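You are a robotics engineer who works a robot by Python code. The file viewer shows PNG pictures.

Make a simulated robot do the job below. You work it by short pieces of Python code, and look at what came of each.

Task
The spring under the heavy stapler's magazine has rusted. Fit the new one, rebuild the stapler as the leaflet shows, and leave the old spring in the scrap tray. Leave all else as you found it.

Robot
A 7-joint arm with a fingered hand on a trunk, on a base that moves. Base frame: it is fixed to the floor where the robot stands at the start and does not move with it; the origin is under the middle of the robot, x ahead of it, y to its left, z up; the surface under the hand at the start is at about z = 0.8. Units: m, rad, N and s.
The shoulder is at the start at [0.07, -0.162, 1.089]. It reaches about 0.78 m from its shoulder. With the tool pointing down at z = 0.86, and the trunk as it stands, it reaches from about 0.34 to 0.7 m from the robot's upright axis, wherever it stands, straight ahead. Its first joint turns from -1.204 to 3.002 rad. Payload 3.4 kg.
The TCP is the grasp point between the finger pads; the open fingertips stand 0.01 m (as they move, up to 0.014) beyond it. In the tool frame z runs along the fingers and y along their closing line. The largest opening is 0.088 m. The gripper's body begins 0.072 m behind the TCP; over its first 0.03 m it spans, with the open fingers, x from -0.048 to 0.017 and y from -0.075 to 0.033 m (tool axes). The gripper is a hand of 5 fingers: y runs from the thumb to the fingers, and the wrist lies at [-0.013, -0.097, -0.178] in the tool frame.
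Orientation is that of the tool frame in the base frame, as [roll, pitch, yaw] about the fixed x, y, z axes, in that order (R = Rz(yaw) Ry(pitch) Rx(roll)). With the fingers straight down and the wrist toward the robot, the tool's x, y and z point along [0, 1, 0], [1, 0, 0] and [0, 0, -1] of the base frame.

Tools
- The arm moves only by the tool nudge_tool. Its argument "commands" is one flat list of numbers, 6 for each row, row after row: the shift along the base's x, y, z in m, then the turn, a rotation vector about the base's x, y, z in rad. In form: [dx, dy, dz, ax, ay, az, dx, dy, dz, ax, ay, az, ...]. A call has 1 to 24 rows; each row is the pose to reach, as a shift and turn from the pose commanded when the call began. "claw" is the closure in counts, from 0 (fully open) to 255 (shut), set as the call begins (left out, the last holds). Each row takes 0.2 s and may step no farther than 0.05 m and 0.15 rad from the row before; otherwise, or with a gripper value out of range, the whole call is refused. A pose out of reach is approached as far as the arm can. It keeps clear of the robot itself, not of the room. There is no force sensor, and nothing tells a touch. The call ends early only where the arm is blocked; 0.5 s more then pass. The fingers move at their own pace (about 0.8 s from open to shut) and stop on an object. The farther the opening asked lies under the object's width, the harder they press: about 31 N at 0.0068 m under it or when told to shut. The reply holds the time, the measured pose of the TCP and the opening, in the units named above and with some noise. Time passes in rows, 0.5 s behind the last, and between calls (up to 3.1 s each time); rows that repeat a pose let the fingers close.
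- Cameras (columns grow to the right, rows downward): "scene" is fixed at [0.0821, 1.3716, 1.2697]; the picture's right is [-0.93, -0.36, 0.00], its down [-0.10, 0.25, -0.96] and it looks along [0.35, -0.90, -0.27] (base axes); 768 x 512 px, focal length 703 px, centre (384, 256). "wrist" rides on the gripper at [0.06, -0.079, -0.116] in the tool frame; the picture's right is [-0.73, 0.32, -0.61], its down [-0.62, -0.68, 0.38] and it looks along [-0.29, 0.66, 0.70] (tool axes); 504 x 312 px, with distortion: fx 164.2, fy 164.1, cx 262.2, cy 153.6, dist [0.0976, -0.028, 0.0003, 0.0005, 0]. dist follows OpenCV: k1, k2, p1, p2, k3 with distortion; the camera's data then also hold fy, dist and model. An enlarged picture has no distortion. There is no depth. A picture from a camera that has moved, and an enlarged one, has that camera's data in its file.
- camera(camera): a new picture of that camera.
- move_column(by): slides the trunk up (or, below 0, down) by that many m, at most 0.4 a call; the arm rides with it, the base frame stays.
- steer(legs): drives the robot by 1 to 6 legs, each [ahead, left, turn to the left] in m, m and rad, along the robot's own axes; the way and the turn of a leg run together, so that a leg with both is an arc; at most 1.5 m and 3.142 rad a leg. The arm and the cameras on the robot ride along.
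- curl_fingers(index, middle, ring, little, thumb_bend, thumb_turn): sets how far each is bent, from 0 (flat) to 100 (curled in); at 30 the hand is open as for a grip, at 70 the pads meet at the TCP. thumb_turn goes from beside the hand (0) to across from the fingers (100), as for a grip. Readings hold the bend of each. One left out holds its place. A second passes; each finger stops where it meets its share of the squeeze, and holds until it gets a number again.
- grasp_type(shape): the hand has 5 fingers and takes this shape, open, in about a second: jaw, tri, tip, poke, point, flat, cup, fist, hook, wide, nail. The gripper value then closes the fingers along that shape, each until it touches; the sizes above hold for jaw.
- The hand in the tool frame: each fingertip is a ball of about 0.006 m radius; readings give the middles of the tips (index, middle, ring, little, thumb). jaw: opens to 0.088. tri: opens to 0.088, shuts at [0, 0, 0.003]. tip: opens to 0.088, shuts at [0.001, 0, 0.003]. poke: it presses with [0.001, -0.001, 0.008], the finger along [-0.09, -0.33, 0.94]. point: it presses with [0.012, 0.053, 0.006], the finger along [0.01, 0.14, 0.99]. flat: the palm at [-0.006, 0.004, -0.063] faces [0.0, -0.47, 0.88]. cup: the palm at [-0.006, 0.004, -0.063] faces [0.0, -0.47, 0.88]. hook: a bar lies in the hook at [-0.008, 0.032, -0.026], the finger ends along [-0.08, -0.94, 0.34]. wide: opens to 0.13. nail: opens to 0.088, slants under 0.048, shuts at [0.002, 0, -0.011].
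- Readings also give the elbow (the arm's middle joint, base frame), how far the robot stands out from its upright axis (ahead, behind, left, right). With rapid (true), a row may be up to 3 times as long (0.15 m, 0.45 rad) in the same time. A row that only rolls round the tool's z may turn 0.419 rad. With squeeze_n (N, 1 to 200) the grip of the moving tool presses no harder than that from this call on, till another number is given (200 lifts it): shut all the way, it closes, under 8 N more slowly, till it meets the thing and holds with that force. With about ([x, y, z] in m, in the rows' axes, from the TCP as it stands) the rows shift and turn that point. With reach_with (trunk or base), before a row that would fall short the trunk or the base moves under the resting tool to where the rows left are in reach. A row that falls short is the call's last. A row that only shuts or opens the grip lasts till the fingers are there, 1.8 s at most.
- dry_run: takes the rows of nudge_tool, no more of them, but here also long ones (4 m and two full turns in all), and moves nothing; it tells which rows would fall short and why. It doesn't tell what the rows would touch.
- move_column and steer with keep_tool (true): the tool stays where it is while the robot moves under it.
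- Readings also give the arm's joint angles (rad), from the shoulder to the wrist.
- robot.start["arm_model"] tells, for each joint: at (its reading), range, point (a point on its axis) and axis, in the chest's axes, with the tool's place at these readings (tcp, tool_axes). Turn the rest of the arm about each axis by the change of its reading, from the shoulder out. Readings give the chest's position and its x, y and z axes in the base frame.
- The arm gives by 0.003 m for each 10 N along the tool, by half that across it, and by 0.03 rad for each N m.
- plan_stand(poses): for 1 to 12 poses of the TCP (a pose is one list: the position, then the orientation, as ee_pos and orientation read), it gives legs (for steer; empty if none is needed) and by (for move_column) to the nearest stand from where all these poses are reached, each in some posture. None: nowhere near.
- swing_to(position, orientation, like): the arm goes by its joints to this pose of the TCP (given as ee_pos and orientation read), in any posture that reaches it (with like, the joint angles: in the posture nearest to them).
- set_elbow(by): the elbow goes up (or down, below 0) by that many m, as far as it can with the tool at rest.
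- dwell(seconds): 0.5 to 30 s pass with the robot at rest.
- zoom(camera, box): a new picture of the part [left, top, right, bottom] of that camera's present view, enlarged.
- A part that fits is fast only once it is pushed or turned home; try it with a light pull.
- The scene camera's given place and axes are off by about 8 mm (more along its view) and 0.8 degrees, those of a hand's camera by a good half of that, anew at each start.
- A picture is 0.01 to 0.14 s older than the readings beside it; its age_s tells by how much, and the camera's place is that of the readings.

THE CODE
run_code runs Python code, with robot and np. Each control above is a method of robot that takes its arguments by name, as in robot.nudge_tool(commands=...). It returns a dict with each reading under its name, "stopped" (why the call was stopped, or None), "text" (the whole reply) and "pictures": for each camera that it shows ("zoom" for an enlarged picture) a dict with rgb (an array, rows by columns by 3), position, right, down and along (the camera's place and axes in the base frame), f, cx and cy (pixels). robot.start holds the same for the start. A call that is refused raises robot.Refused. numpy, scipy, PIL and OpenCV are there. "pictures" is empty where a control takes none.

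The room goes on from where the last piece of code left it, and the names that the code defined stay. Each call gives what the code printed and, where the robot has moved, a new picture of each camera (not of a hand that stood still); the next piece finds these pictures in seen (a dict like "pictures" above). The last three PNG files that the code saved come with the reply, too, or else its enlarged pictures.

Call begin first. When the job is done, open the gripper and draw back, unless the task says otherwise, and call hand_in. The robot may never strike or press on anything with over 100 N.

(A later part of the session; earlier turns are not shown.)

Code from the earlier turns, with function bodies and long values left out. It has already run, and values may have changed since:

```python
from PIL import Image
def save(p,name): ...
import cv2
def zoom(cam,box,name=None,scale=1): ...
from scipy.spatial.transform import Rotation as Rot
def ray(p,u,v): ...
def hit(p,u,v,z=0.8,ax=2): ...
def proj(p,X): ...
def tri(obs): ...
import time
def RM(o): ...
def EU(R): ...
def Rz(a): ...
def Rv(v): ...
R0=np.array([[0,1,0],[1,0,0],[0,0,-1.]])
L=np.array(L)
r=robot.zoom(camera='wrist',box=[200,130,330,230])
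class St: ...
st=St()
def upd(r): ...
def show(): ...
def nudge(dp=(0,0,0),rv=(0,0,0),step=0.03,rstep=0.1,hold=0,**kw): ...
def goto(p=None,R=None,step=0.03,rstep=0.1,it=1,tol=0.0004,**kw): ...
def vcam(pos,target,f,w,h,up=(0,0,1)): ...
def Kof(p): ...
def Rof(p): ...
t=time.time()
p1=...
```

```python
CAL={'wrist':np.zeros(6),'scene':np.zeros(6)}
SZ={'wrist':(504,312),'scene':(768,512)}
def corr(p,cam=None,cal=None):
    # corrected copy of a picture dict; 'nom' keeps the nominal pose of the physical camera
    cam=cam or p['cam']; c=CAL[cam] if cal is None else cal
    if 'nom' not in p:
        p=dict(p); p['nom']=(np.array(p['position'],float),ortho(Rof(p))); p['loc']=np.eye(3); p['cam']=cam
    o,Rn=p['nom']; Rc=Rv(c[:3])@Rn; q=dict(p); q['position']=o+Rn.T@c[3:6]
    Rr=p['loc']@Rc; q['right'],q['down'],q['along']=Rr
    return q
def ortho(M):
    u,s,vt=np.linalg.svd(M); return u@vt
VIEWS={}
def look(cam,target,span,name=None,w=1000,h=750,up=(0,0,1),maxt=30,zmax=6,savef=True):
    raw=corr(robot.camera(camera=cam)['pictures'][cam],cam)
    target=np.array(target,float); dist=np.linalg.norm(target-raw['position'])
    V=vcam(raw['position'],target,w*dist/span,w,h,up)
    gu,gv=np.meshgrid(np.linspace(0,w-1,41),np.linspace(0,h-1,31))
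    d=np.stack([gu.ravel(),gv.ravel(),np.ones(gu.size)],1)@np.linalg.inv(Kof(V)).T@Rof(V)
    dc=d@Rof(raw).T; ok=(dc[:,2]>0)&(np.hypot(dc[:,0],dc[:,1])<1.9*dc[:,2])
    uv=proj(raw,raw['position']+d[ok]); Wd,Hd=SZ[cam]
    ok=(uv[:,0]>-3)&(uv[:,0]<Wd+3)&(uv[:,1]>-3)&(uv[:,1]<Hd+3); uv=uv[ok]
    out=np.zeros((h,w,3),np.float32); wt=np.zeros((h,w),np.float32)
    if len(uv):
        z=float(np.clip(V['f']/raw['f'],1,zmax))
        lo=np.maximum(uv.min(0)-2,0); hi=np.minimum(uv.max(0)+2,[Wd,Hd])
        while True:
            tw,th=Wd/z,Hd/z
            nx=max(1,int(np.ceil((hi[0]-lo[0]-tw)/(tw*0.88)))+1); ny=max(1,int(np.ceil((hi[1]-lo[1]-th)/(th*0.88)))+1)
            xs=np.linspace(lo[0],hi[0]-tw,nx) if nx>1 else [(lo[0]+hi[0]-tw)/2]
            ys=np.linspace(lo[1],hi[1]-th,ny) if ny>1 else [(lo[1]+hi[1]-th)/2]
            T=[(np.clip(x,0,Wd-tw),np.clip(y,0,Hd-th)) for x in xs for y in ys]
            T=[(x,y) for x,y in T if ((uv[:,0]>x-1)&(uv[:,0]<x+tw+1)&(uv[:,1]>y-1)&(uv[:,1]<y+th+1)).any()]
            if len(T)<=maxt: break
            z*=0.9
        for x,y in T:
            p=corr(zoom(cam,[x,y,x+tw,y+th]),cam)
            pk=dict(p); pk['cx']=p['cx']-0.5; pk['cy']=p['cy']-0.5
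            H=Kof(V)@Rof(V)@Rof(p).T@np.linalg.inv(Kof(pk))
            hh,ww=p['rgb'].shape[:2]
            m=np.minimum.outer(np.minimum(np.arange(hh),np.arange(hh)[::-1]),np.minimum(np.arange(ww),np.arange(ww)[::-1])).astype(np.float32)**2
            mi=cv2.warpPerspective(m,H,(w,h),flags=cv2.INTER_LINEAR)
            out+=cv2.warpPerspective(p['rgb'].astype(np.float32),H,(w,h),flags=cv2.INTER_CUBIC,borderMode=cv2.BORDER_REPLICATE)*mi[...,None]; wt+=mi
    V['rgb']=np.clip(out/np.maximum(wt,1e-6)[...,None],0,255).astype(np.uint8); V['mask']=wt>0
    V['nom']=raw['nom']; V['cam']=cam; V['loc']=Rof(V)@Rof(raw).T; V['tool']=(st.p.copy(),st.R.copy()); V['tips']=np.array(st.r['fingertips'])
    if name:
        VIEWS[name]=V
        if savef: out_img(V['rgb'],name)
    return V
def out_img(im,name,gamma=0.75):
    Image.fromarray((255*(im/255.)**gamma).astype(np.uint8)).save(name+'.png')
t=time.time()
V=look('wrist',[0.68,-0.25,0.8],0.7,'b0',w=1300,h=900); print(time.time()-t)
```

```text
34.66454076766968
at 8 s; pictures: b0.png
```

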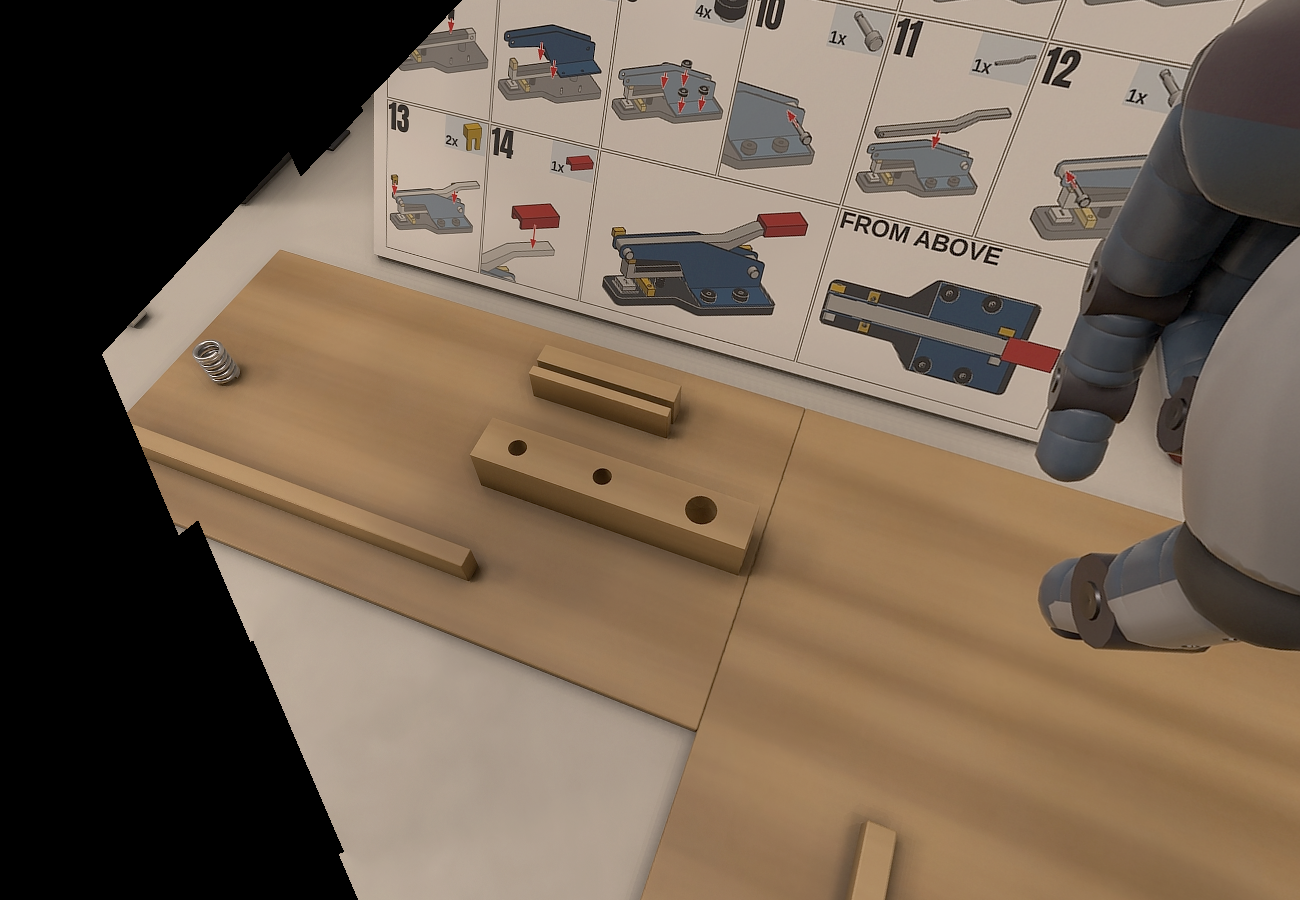

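```python
upd(robot.move_column(by=0.12,keep_tool=True)); show()
goto([0.60,-0.33,1.0],R0); show()
V=look('wrist',[0.86,-0.3,0.95],0.62,'L1',w=1400,h=1000,maxt=24)
```

```text
t 10.3 p [ 0.5474 -0.3612  1.024 ] rpy [-3.141, 0.0, 1.571] w 0.02 q [ 1.223  1.215 -1.136  1.634  1.199 -1.089  0.436] base [-0.0027, 0.0009, -0.002] chest z 1.2089
t 11.5 p [ 0.5985 -0.3283  0.9996] rpy [-3.139, 0.0, 1.571] w 0.02 q [ 1.232  1.009 -1.154  1.436  1.121 -1.075  0.433] base [-0.0027, 0.0009, -0.002] chest z 1.2088
at 11 s; pictures: scene, wrist, L1.png
```

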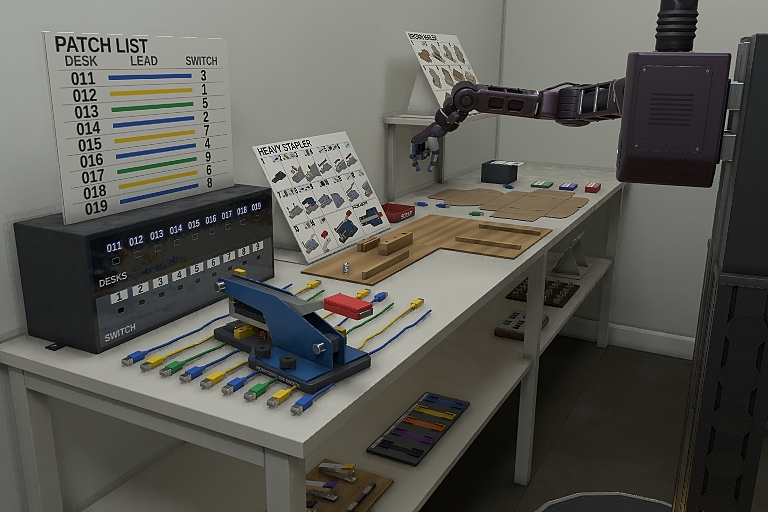

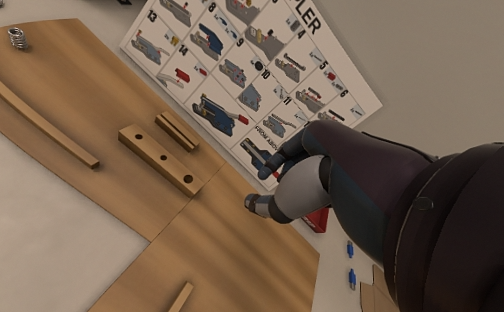

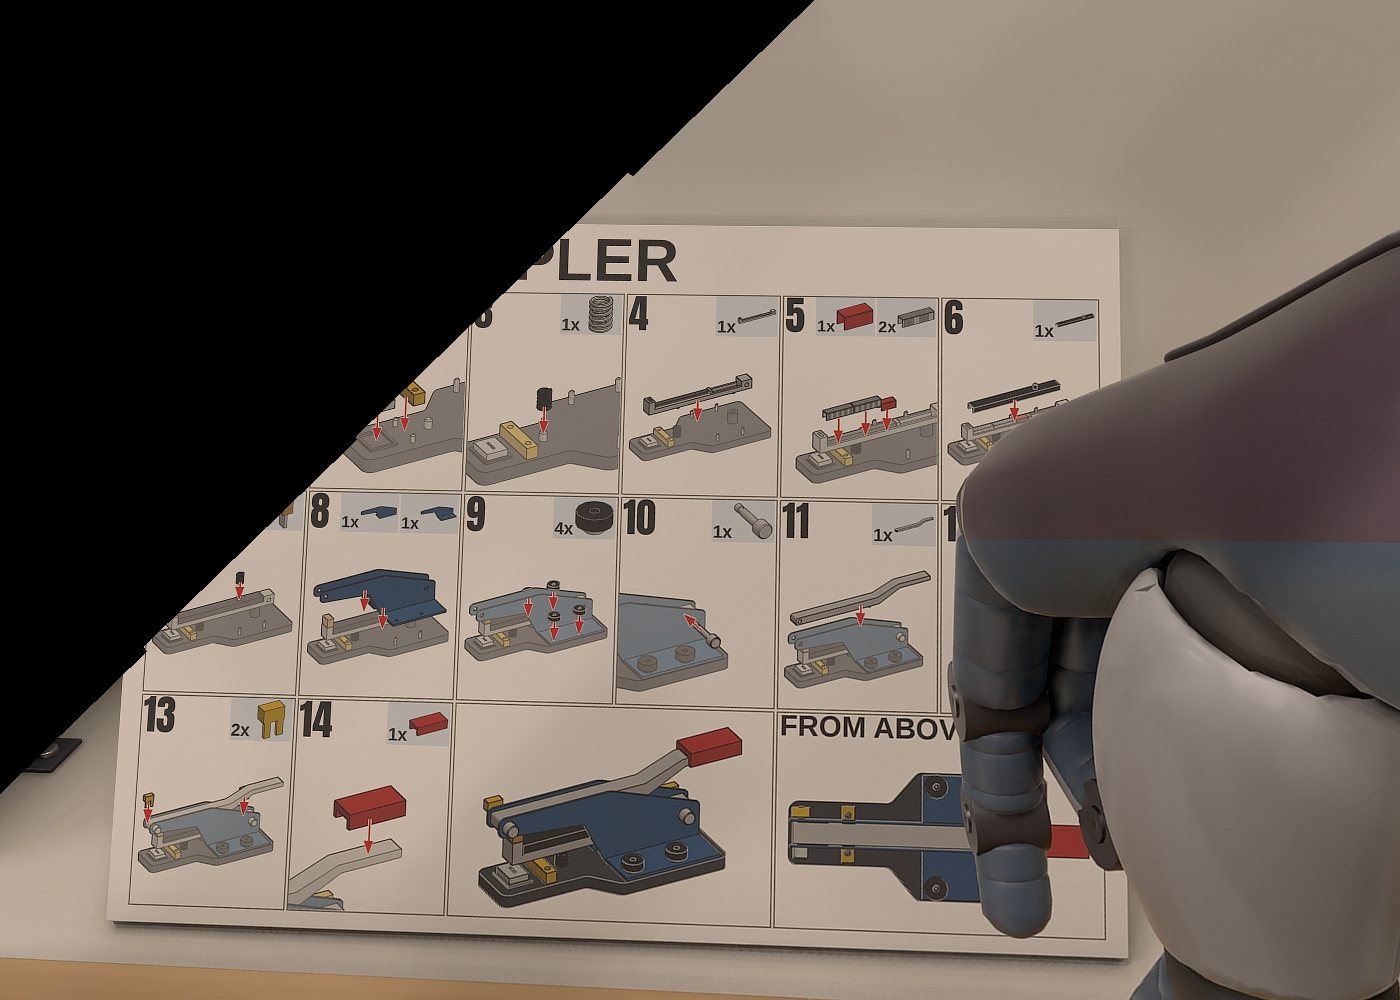

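```python
LT=[0.86,-0.29,0.92]
goto([0.68,-0.36,1.0],Rv([0,-0.45,0])@R0); show()
V=look('wrist',LT,0.5,'L2',w=1400,h=1000,maxt=24)
goto([0.64,-0.22,1.0],Rz(-0.5)@Rv([0,-0.2,0])@R0); show()
V=look('wrist',LT,0.5,'L3',w=1200,h=900,maxt=16)
```

```text
t 12.9 p [ 0.6824 -0.3614  1.0001] rpy [2.688, -0.001, 1.576] w 0.02 q [ 1.086  0.948 -1.07   1.222  0.902 -0.504  0.426] base [-0.0027, 0.0009, -0.002] chest z 1.2096
t 14.6 p [ 0.6393 -0.2185  1.0009] rpy [2.943, 0.0, 1.065] w 0.02 q [ 1.337  0.693 -1.389  1.534  0.564 -1.407  1.389] base [-0.0027, 0.0009, -0.002] chest z 1.2098
at 15 s; pictures: scene, wrist, L2.png, L3.png
```

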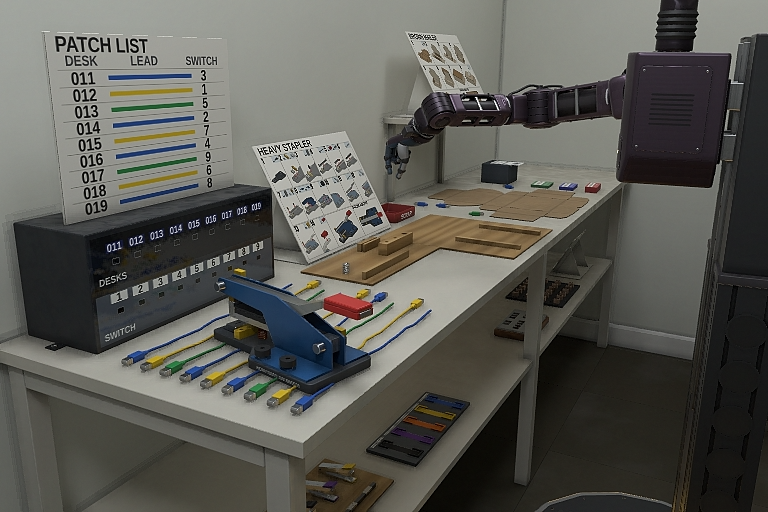

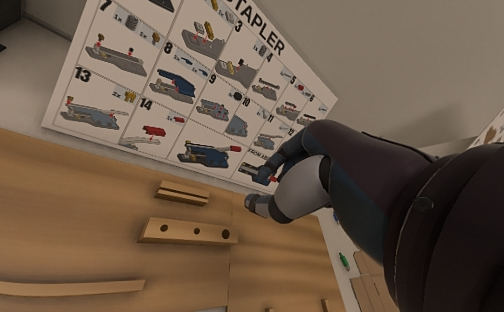

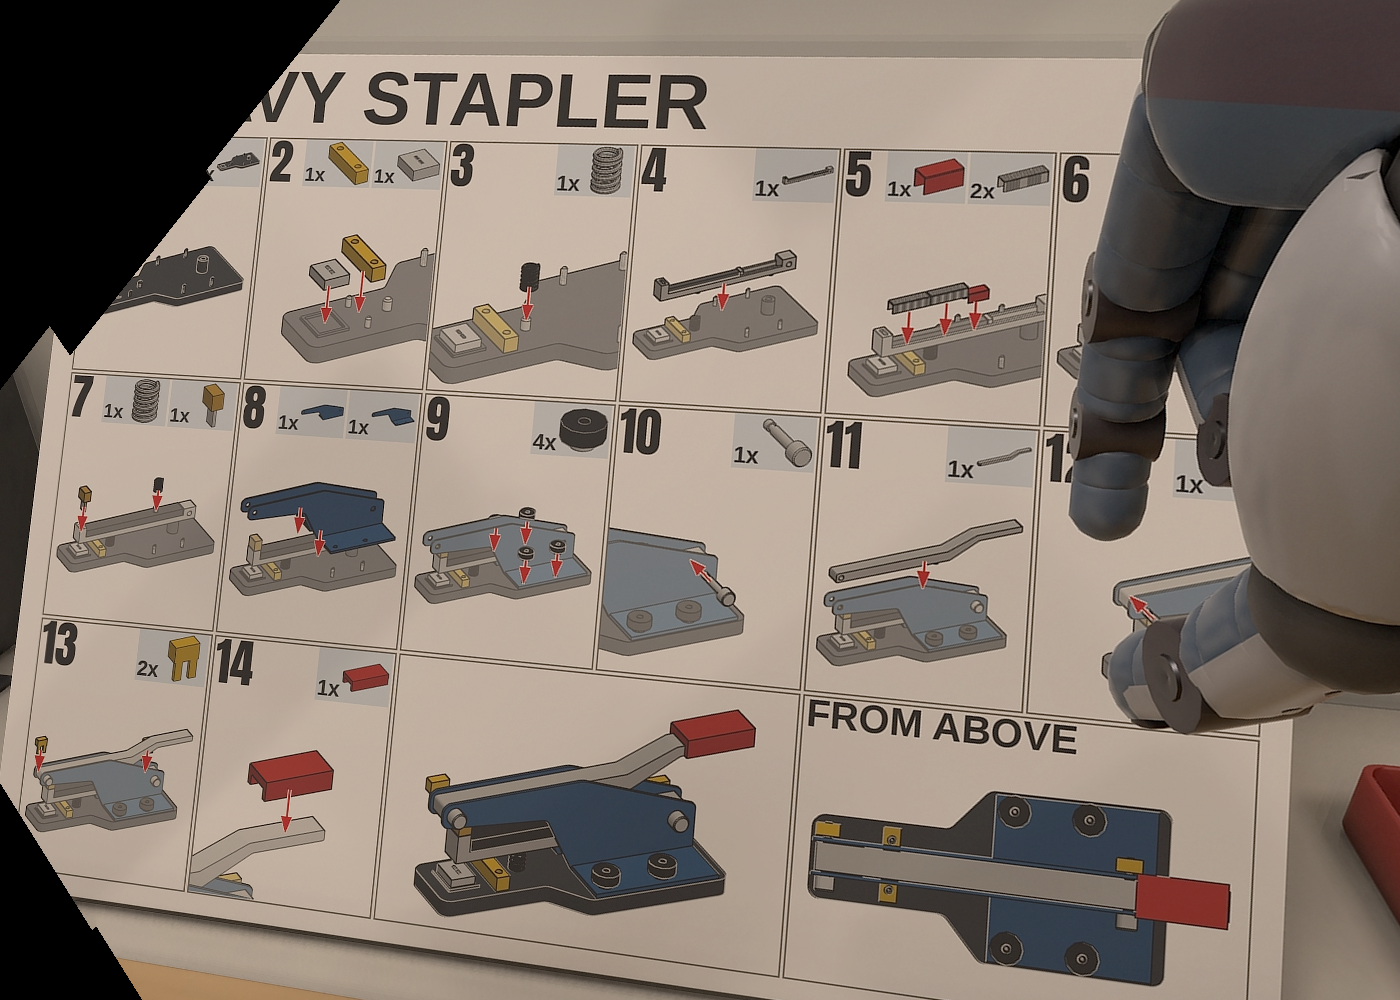

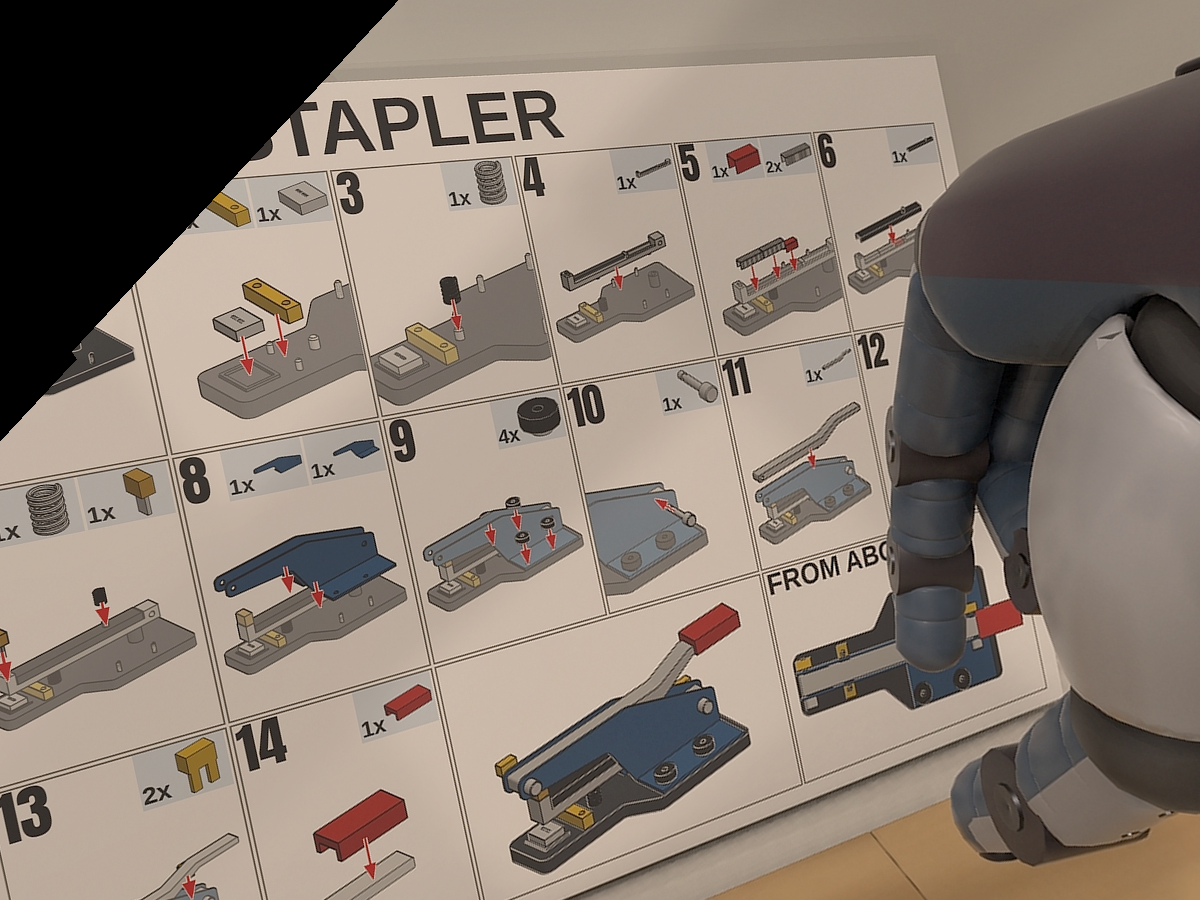

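```python
goto([0.62,-0.40,1.0],Rz(0.7)@Rv([0,-0.2,0])@R0); show()
V=look('wrist',LT,0.5,'L4',w=1200,h=900,maxt=16)
goto([0.62,-0.28,0.95],Rv([0.5,0,0])@Rv([0,-0.3,0])@R0); show()
V=look('wrist',LT,0.5,'L5',w=1200,h=900,maxt=16)
goto([0.62,-0.40,0.95],Rv([-0.45,0,0])@Rv([0,-0.3,0])@R0); show()
V=look('wrist',LT,0.5,'L6',w=1200,h=900,maxt=16)
```

```text
t 17.8 p [ 0.6201 -0.4015  1.0015] rpy [2.941, 0.005, 2.274] w 0.02 q [ 1.342  0.834 -1.152  0.499  2.063 -1.185 -1.237] base [-0.0027, 0.0009, -0.002] chest z 1.2079
t 20.1 p [ 0.6189 -0.2795  0.9481] rpy [2.842, -0.505, 1.569] w 0.02 q [ 1.257  1.072 -1.602  1.422  1.309 -0.216  0.766] base [-0.0027, 0.0009, -0.002] chest z 1.2088
t 22.5 p [ 0.6197 -0.3985  0.9501] rpy [2.842, 0.451, 1.569] w 0.02 q [ 1.26   1.073 -1.566  1.464  0.408 -0.703  0.803] base [-0.0027, 0.0009, -0.002] chest z 1.2117
at 23 s; pictures: scene, wrist, L4.png, L5.png, L6.png
```

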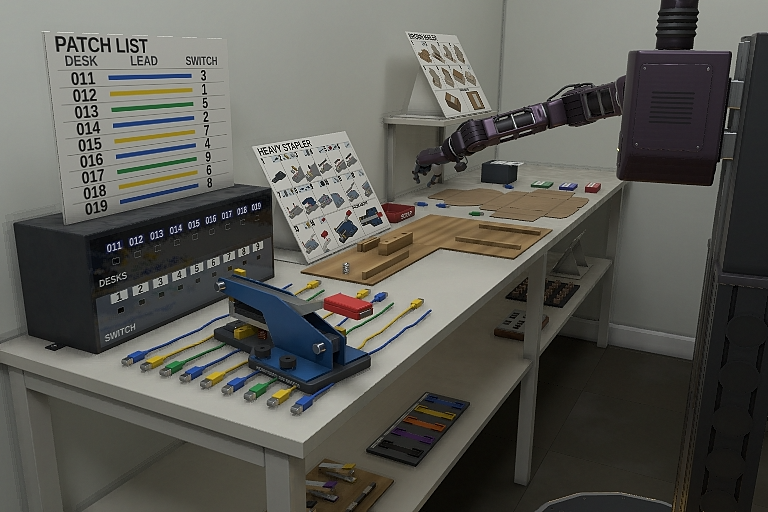

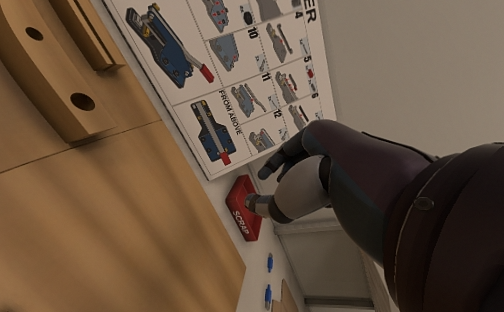

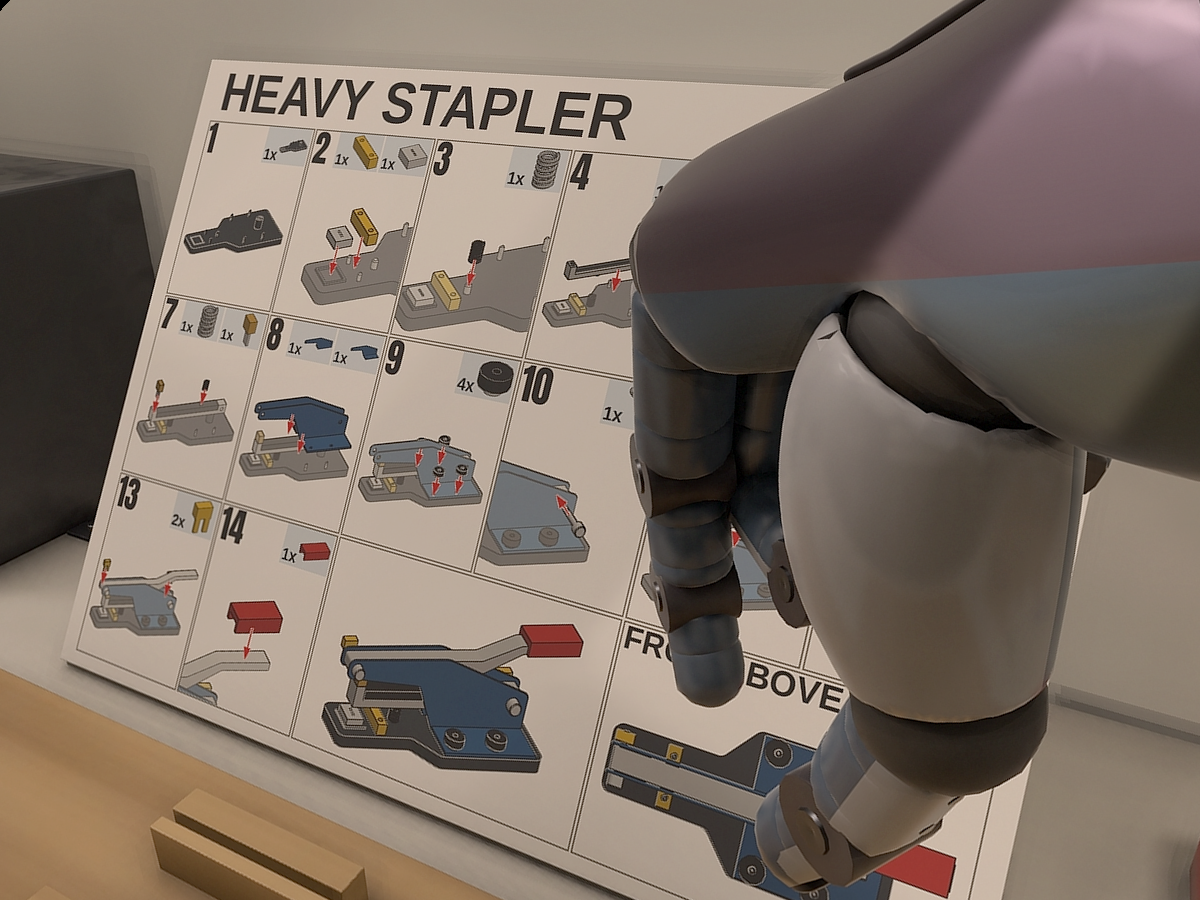

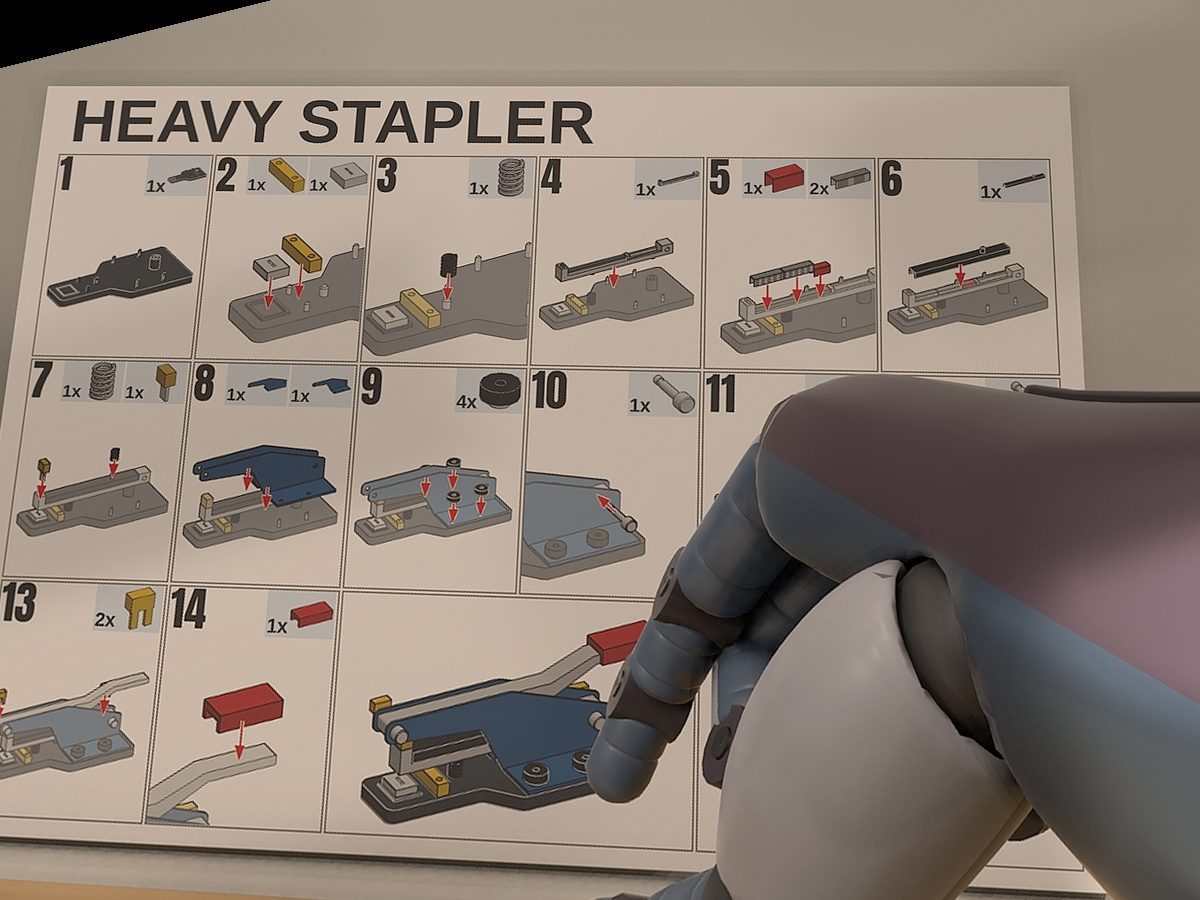

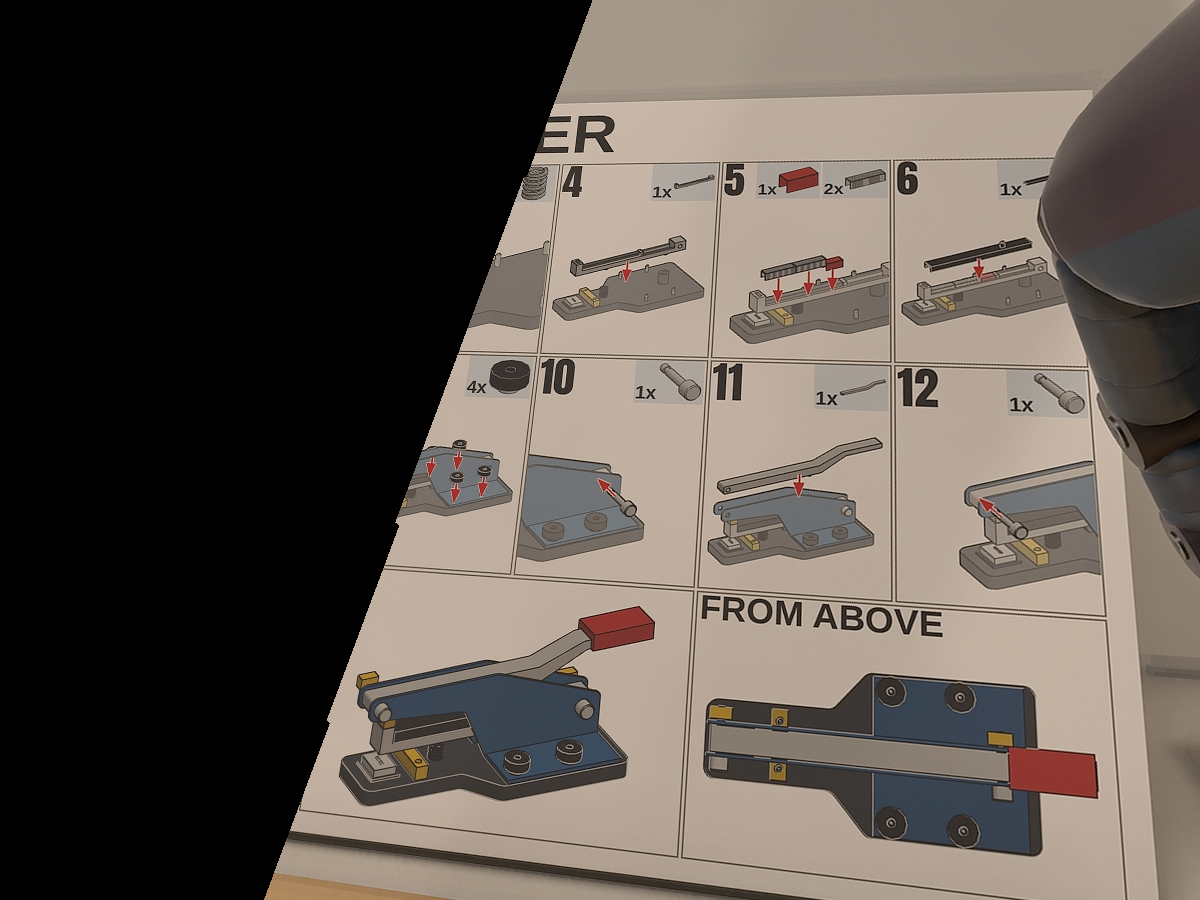

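```python
from scipy.optimize import least_squares
def rays(p,uv):
    d=np.c_[uv,np.ones(len(uv))]@np.linalg.inv(Kof(p)).T@Rof(p); return np.array(p['position']),d/np.linalg.norm(d,axis=1)[:,None]
sift=cv2.SIFT_create(4000); bf=cv2.BFMatcher()
def feats(V):
    g=cv2.cvtColor(V['rgb'],cv2.COLOR_RGB2GRAY); m=cv2.erode(V['mask'].astype(np.uint8),np.ones((15,15)))
    k,d=sift.detectAndCompute(g,m); return np.array([x.pt for x in k])-0.25,d
names=['b0','L1','L2','L3','L4','L5','L6']; F={n:feats(VIEWS[n]) for n in names}
M=[]
for i,a in enumerate(names):
    for b in names[i+1:]:
        mm=[m for m,n in bf.knnMatch(F[a][1],F[b][1],k=2) if m.distance<0.75*n.distance]
        A=F[a][0][[m.queryIdx for m in mm]];B=F[b][0][[m.trainIdx for m in mm]]
        H,inl=cv2.findHomography(A,B,cv2.RANSAC,1.2); inl=inl.ravel()>0
        print(a,b,len(mm),inl.sum(),end=' | ')
        if inl.sum()>40:
            idx=np.random.RandomState(0).permutation(np.where(inl)[0])[:120]; M.append((a,b,A[idx],B[idx]))
def onplane(p,uv,pl):
    o,d=rays(p,uv); n=np.array([1,pl[0],pl[1]]); t=(pl[2]-(o-[0,-0.3,0.9])@n)/(d@n); return o+d*t[:,None]
def res(x):
    P={n:corr(VIEWS[n],cal=x[:6]) for n in names}
    return np.concatenate([(onplane(P[a],A,x[6:9])-onplane(P[b],B,x[6:9])).ravel() for a,b,A,B in M])*1000
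x0=np.r_[np.zeros(6),0,-0.5,0.86]
s0=least_squares(lambda y:res(np.r_[np.zeros(6),y]),x0[6:]); print('\n',s0.x,np.sqrt(np.mean(s0.fun**2)))
s=least_squares(res,np.r_[np.zeros(6),s0.x],x_scale=0.01); print(s.x,np.sqrt(np.mean(s.fun**2)))
P={n:corr(VIEWS[n],cal=s.x[:6]) for n in names}
for a,b,A,B in M: print(a,b,((onplane(P[a],A,s.x[6:9])-onplane(P[b],B,s.x[6:9])).mean(0)*1000).round(2))
```

```text
b0 L1 246 169 | b0 L2 288 172 | b0 L3 235 147 | b0 L4 216 112 | b0 L5 168 74 | b0 L6 230 133 | L1 L2 595 438 | L1 L3 498 315 | L1 L4 426 257 | L1 L5 489 330 | L1 L6 423 274 | L2 L3 655 332 | L2 L4 596 363 | L2 L5 660 431 | L2 L6 631 354 | L3 L4 411 175 | L3 L5 524 308 | L3 L6 440 194 | L4 L5 415 215 | L4 L6 280 168 | L5 L6 445 211 | 
 [-0.1259 -0.5862  0.8045] 1.4624977246797917
[ 0.0033 -0.0054 -0.0001 -0.0001 -0.0032 -0.0052 -0.1255 -0.5835  0.8031] 0.70702734335249
b0 L1 [-0.35  1.67 -0.96]
b0 L2 [-0.06 -0.13 -0.07]
b0 L3 [-0.24  0.83 -0.6 ]
b0 L4 [-0.44  0.43 -0.85]
b0 L5 [ 0.02  0.59 -0.09]
b0 L6 [0.21 1.19 0.1 ]
L1 L2 [ 0.13 -1.99  0.65]
L1 L3 [-0.03 -1.05  0.17]
L1 L4 [-0.14 -1.33  0.04]
L1 L5 [ 0.27 -1.14  0.7 ]
L1 L6 [ 0.44 -0.4   0.85]
L2 L3 [-0.15  0.86 -0.44]
L2 L4 [-0.31  0.7  -0.68]
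L2 L5 [0.24 0.93 0.21]
L2 L6 [0.31 1.11 0.29]
L3 L4 [-0.18 -0.21 -0.26]
L3 L5 [0.35 0.05 0.59]
L3 L6 [0.46 0.39 0.7 ]
L4 L5 [0.58 0.24 0.95]
L4 L6 [0.65 0.78 0.94]
L5 L6 [0.21 0.5  0.26]
at 23 s; pictures: none, as the robot has not moved
```

```python
def shiftp(p,d,piv=None):
    q=dict(p); Rr=Rv(d[:3]); piv=np.array(p['position']) if piv is None else piv
    q['position']=piv+Rr@(np.array(p['position'])-piv)+d[3:6]
    for k in ('right','down','along'): q[k]=Rr@p[k]
    return q
def res2(x,pr=True):
    P={n:shiftp(corr(VIEWS[n],cal=x[:6]),x[9+6*i:15+6*i]) for i,n in enumerate(names)}
    r=np.concatenate([(proj(P[b],onplane(P[a],A,x[6:9]))-B).ravel() for a,b,A,B in M])/0.5
    d=x[9:].reshape(-1,6)
    return np.r_[r,(d[:,:3]/0.002).ravel(),(d[:,3:]/0.001).ravel()]
s2=least_squares(res2,np.r_[s.x,np.zeros(6*len(names))],x_scale=0.01)
print(s2.x[:9],np.sqrt(np.mean(s2.fun**2))*0.5)
print((s2.x[9:].reshape(-1,6)*1000).round(2))
C=np.linalg.inv(s2.jac.T@s2.jac); print(np.sqrt(np.diag(C))[:9]*1000)
for n in names:
    V=VIEWS[n]; o,Rn=V['nom']; p,R=V['tool']; print(n,R.T@(o-p),(Rn@R).ravel())
```

```text
[ 0.0015 -0.0037  0.0018  0.0009 -0.0022 -0.0052 -0.1289 -0.5828  0.8025] 0.3343192381359608
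[[ 0.    0.73 -0.52  0.02 -0.74  0.84]
 [-0.68 -0.64  1.78 -1.19  0.56 -0.19]
 [ 0.58  0.07 -1.38  0.89 -0.08 -0.13]
 [-0.76 -0.43  0.09  0.03 -0.14 -0.6 ]
 [ 0.6   0.9  -0.11 -0.23 -0.1  -0.58]
 [ 1.23 -0.73  0.92  0.16 -0.4   0.14]
 [-1.14  0.11 -0.88  0.32  0.91  0.52]]
[2.0841 2.0575 2.1335 1.5032 1.493  2.0347 2.6518 2.5113 2.0378]
b0 [ 0.06   -0.0798 -0.1152] [-0.7269  0.3222 -0.6064 -0.6233 -0.6802  0.3858 -0.2881  0.6584  0.6953]
L1 [ 0.0586 -0.0779 -0.1167] [-0.7281  0.3219 -0.6052 -0.6215 -0.6825  0.3846 -0.2892  0.6562  0.697 ]
L2 [ 0.0607 -0.0813 -0.1177] [-0.7262  0.3238 -0.6065 -0.624  -0.6808  0.3836 -0.2887  0.657   0.6964]
L3 [ 0.0584 -0.0794 -0.1162] [-0.7266  0.3228 -0.6065 -0.6233 -0.681   0.3842 -0.2891  0.6573  0.696 ]
L4 [ 0.0607 -0.0794 -0.1153] [-0.726   0.3236 -0.6068 -0.624  -0.6809  0.3835 -0.2891  0.657   0.6962]
L5 [ 0.0608 -0.0786 -0.1163] [-0.7253  0.3236 -0.6076 -0.6241 -0.6815  0.382  -0.2905  0.6563  0.6963]
L6 [ 0.0576 -0.0794 -0.1154] [-0.7261  0.3241 -0.6064 -0.6245 -0.68    0.3843 -0.2878  0.6577  0.6961]
at 23 s; pictures: none, as the robot has not moved
```

```python
def camtool():
    c=robot.camera(camera='wrist')['pictures']['wrist']; return st.R.T@(np.array(c['position'])-st.p)
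goto([0.60,-0.33,0.98],R0); print(st.p,st.r['orientation'],camtool(),st.q)
for i in range(3):
    upd(robot.dwell(seconds=0.5)); print(st.p,st.r['orientation'],camtool(),st.q)
for k in range(3):
    nudge([0,0.02,0]); print('mv',st.p,st.r['orientation'],camtool())
    for i in range(2):
        upd(robot.dwell(seconds=0.5)); print('  ',st.p,st.r['orientation'],camtool())
for k in range(2):
    nudge([0,-0.02,0]); print('mv',st.p,st.r['orientation'],camtool())
    for i in range(2):
        upd(robot.dwell(seconds=0.5)); print('  ',st.p,st.r['orientation'],camtool())
for k in range(3):
    nudge([0,0,0]); print('0 ',st.p,st.r['orientation'],camtool())
```

```text
[ 0.601  -0.3305  0.9796] [-3.141, 0.004, 1.572] [ 0.0594 -0.0798 -0.1175] [ 1.445  1.028 -1.571  1.41   1.218 -0.869  0.51 ]
[ 0.601  -0.3306  0.9796] [3.141, 0.004, 1.572] [ 0.0594 -0.0798 -0.1175] [ 1.445  1.028 -1.571  1.41   1.218 -0.869  0.51 ]
[ 0.6009 -0.3308  0.9795] [-3.141, 0.004, 1.572] [ 0.0595 -0.0799 -0.1174] [ 1.445  1.028 -1.571  1.41   1.218 -0.869  0.51 ]
[ 0.6009 -0.3308  0.9795] [-3.141, 0.004, 1.572] [ 0.0595 -0.0799 -0.1174] [ 1.445  1.028 -1.571  1.41   1.218 -0.869  0.51 ]
mv [ 0.6017 -0.3106  0.9807] [3.141, 0.005, 1.572] [ 0.0603 -0.0801 -0.1165]
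   [ 0.6016 -0.3107  0.9806] [-3.141, 0.004, 1.572] [ 0.0602 -0.0802 -0.1165]
   [ 0.6016 -0.3107  0.9806] [-3.141, 0.004, 1.572] [ 0.0601 -0.0802 -0.1165]
mv [ 0.6013 -0.292   0.9812] [-3.141, 0.004, 1.572] [ 0.0612 -0.0797 -0.1156]
   [ 0.6013 -0.2921  0.9812] [-3.141, 0.004, 1.572] [ 0.0611 -0.0796 -0.1156]
   [ 0.6013 -0.2922  0.9812] [-3.141, 0.004, 1.572] [ 0.0612 -0.0796 -0.1156]
mv [ 0.6002 -0.2704  0.9807] [-3.141, 0.005, 1.572] [ 0.0591 -0.0789 -0.1166]
   [ 0.6001 -0.2707  0.9806] [-3.141, 0.004, 1.572] [ 0.0592 -0.0788 -0.1166]
   [ 0.6002 -0.2708  0.9806] [-3.141, 0.004, 1.572] [ 0.0592 -0.0789 -0.1166]
mv [ 0.6004 -0.2907  0.9799] [-3.141, 0.004, 1.572] [ 0.0594 -0.0789 -0.1177]
   [ 0.6    -0.2909  0.9801] [-3.141, 0.004, 1.572] [ 0.0593 -0.0789 -0.1177]
   [ 0.6    -0.291   0.9801] [-3.141, 0.004, 1.572] [ 0.0593 -0.0789 -0.1177]
mv [ 0.6002 -0.3109  0.9814] [3.141, 0.004, 1.572] [ 0.0602 -0.0786 -0.1153]
   [ 0.6001 -0.3107  0.9813] [-3.141, 0.004, 1.572] [ 0.0601 -0.0787 -0.1152]
   [ 0.6001 -0.3107  0.9813] [3.141, 0.004, 1.572] [ 0.0601 -0.0786 -0.1153]
0  [ 0.5998 -0.3111  0.9815] [-3.141, 0.004, 1.572] [ 0.0601 -0.0787 -0.1151]
0  [ 0.5997 -0.3111  0.9815] [-3.141, 0.004, 1.572] [ 0.0601 -0.0787 -0.1152]
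0  [ 0.5997 -0.3112  0.9815] [3.141, 0.004, 1.572] [ 0.0601 -0.0786 -0.1153]
at 35 s; pictures: scene, wrist
```

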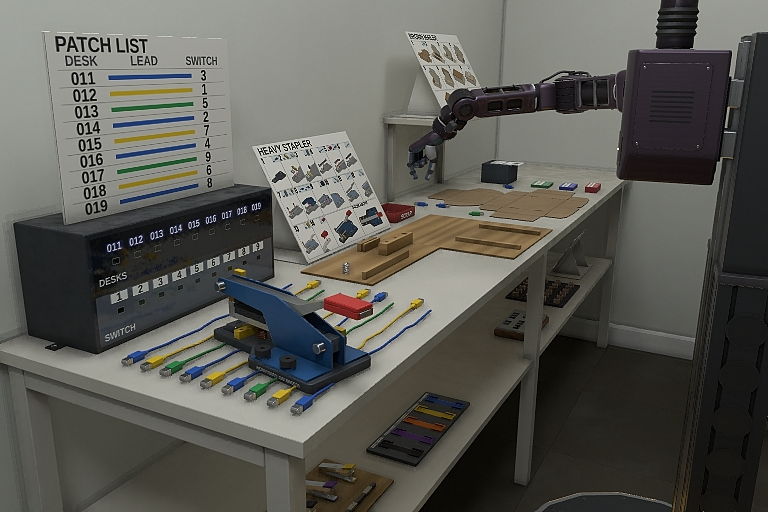

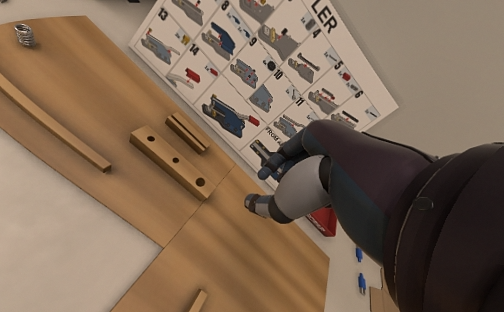

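```python
def physn(V,uv):
    d=np.c_[uv,np.ones(len(uv))]@np.linalg.inv(Kof(V)).T@V['loc']; return d[:,:2]/d[:,2:]
MN=[(a,b,physn(VIEWS[a],A),physn(VIEWS[b],B)) for a,b,A,B in M]
def pts(n,xy,x,d=None):
    o,Rn=VIEWS[n]['nom']; Rc=Rv(x[:3])@Rn; o=o+Rn.T@x[3:6]
    if d is not None: Rc=Rc@Rv(d[:3]).T; o=o+d[3:]
    r2=(xy**2).sum(1,keepdims=True)
    xy=(xy*(1+x[9]+x[12]*r2)+x[10:12])
    dd=np.c_[xy,np.ones(len(xy))]@Rc; pl=x[6:9]; nn=np.array([1,pl[0],pl[1]]); t=(pl[2]-(o-[0,-0.3,0.9])@nn)/(dd@nn); return o+dd*t[:,None]
def res3(x): return np.concatenate([(pts(a,A,x)-pts(b,B,x)).ravel() for a,b,A,B in MN])*1000
s3=least_squares(res3,np.r_[s.x,0,0,0,0],x_scale=0.01); print(s3.x,np.sqrt(np.mean(s3.fun**2)))
def res4(x):
    D=dict(zip(names,x[13:].reshape(-1,6))); d=x[13:].reshape(-1,6)
    return np.r_[np.concatenate([(pts(a,A,x,D[a])-pts(b,B,x,D[b])).ravel() for a,b,A,B in MN])*1000/0.2,(d[:,:3]/0.002).ravel(),(d[:,3:]/0.001).ravel()]
s4=least_squares(res4,np.r_[s3.x,np.zeros(42)],x_scale=0.01); print(s4.x[:13],np.sqrt(np.mean(s4.fun**2))*0.2)
print((s4.x[13:].reshape(-1,6)*1000).round(2))
```

```text
[-0.0072 -0.013  -0.0006 -0.     -0.0033 -0.0097 -0.1299 -0.5839  0.8034 -0.0137 -0.0091  0.0115 -0.0061] 0.6132139213511076
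[ 0.0012 -0.0057  0.0018  0.0173 -0.0181  0.0217 -0.1295 -0.5802  0.7775 -0.0007 -0.0009 -0.0011  0.0001] 0.1013784129744647
[[ 0.09  0.07 -0.63  5.05  3.12 -0.82]
 [-0.53 -0.45  1.71 -3.12  0.03  1.95]
 [ 0.59 -0.05 -0.93 -4.06  3.68 -6.6 ]
 [-0.36 -0.97 -0.59 -1.25 -6.73 -2.89]
 [-0.6   0.73 -0.22  2.18 -3.23 -2.84]
 [ 1.3  -1.66  2.03  0.55  1.61  6.11]
 [-1.24  0.14 -1.93  0.64  1.5   5.08]]
at 35 s; pictures: none, as the robot has not moved
```

```python
CAL['wrist']=s2.x[:6].copy(); LEAFPL=s2.x[6:9].copy()
Mn=ortho(np.mean([VIEWS[n]['nom'][1]@VIEWS[n]['tool'][1] for n in names],0))
C0=np.array([0.0599,-0.0793,-0.1162]); C0S=[]
def sync():
    c=robot.camera(camera='wrist')['pictures']['wrist']; Rn=ortho(Rof(c)); R=Rn.T@Mn
    pe=np.array(st.r['ee_pos']); C0S.append(np.r_[R.T@(np.array(c['position'])-pe),Rot.from_matrix(R.T@RM(st.r['orientation'])).as_rotvec()])
    st.R=R; st.p=np.array(c['position'])-R@C0
    return c
_upd=upd
def upd(r):
    _upd(r); sync(); return r
sync()
goto([0.52,-0.25,1.06],R0); show()
upd(robot.steer(legs=[[0.05,0.62,0]])); show()
```

```text
t 36.6 p [ 0.5181 -0.2498  1.0604] rpy [3.141, -0.004, 1.572] w 0.02 q [ 1.62   1.145 -1.531  1.963  1.133 -1.21   0.895] base [-0.0027, 0.0009, -0.002] chest z 1.2092
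t 40.5 p [0.5688 0.3726 1.0609] rpy [-3.138, -0.004, 1.574] w 0.02 q [ 1.621  1.143 -1.531  1.962  1.136 -1.21   0.892] base [0.0474, 0.6178, 0.004] chest z 1.2105
at 40 s; pictures: scene, wrist
```

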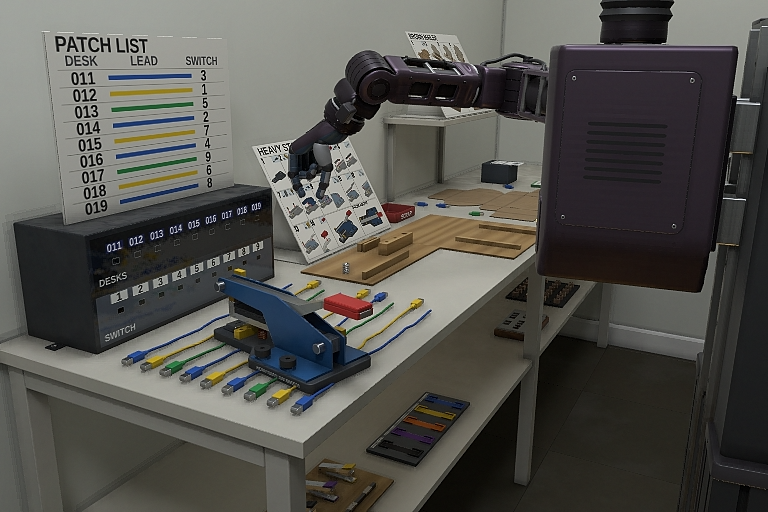

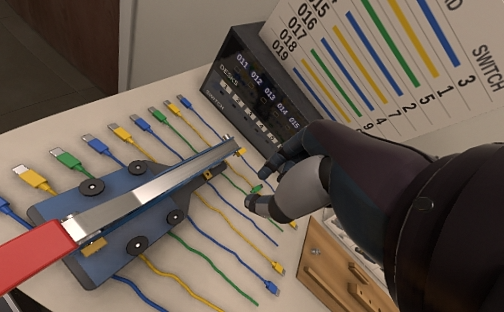

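```python
ST=[0.60,0.44,0.85]
V=look('wrist',[0.57,0.44,0.85],0.5,'S1',w=1300,h=900,maxt=20,up=(0,1,0))
goto([0.64,0.24,1.0],Rz(0.7)@R0); show()
V=look('wrist',ST,0.45,'S2',w=1300,h=900,maxt=20)
```

```text
t 42.3 p [0.6414 0.241  0.9984] rpy [3.138, -0.005, 2.273] w 0.02 q [ 1.405  0.969 -1.367  0.888  1.953 -1.126 -0.904] base [0.0474, 0.6178, 0.004] chest z 1.2098
at 42 s; pictures: scene, wrist, S1.png, S2.png
```

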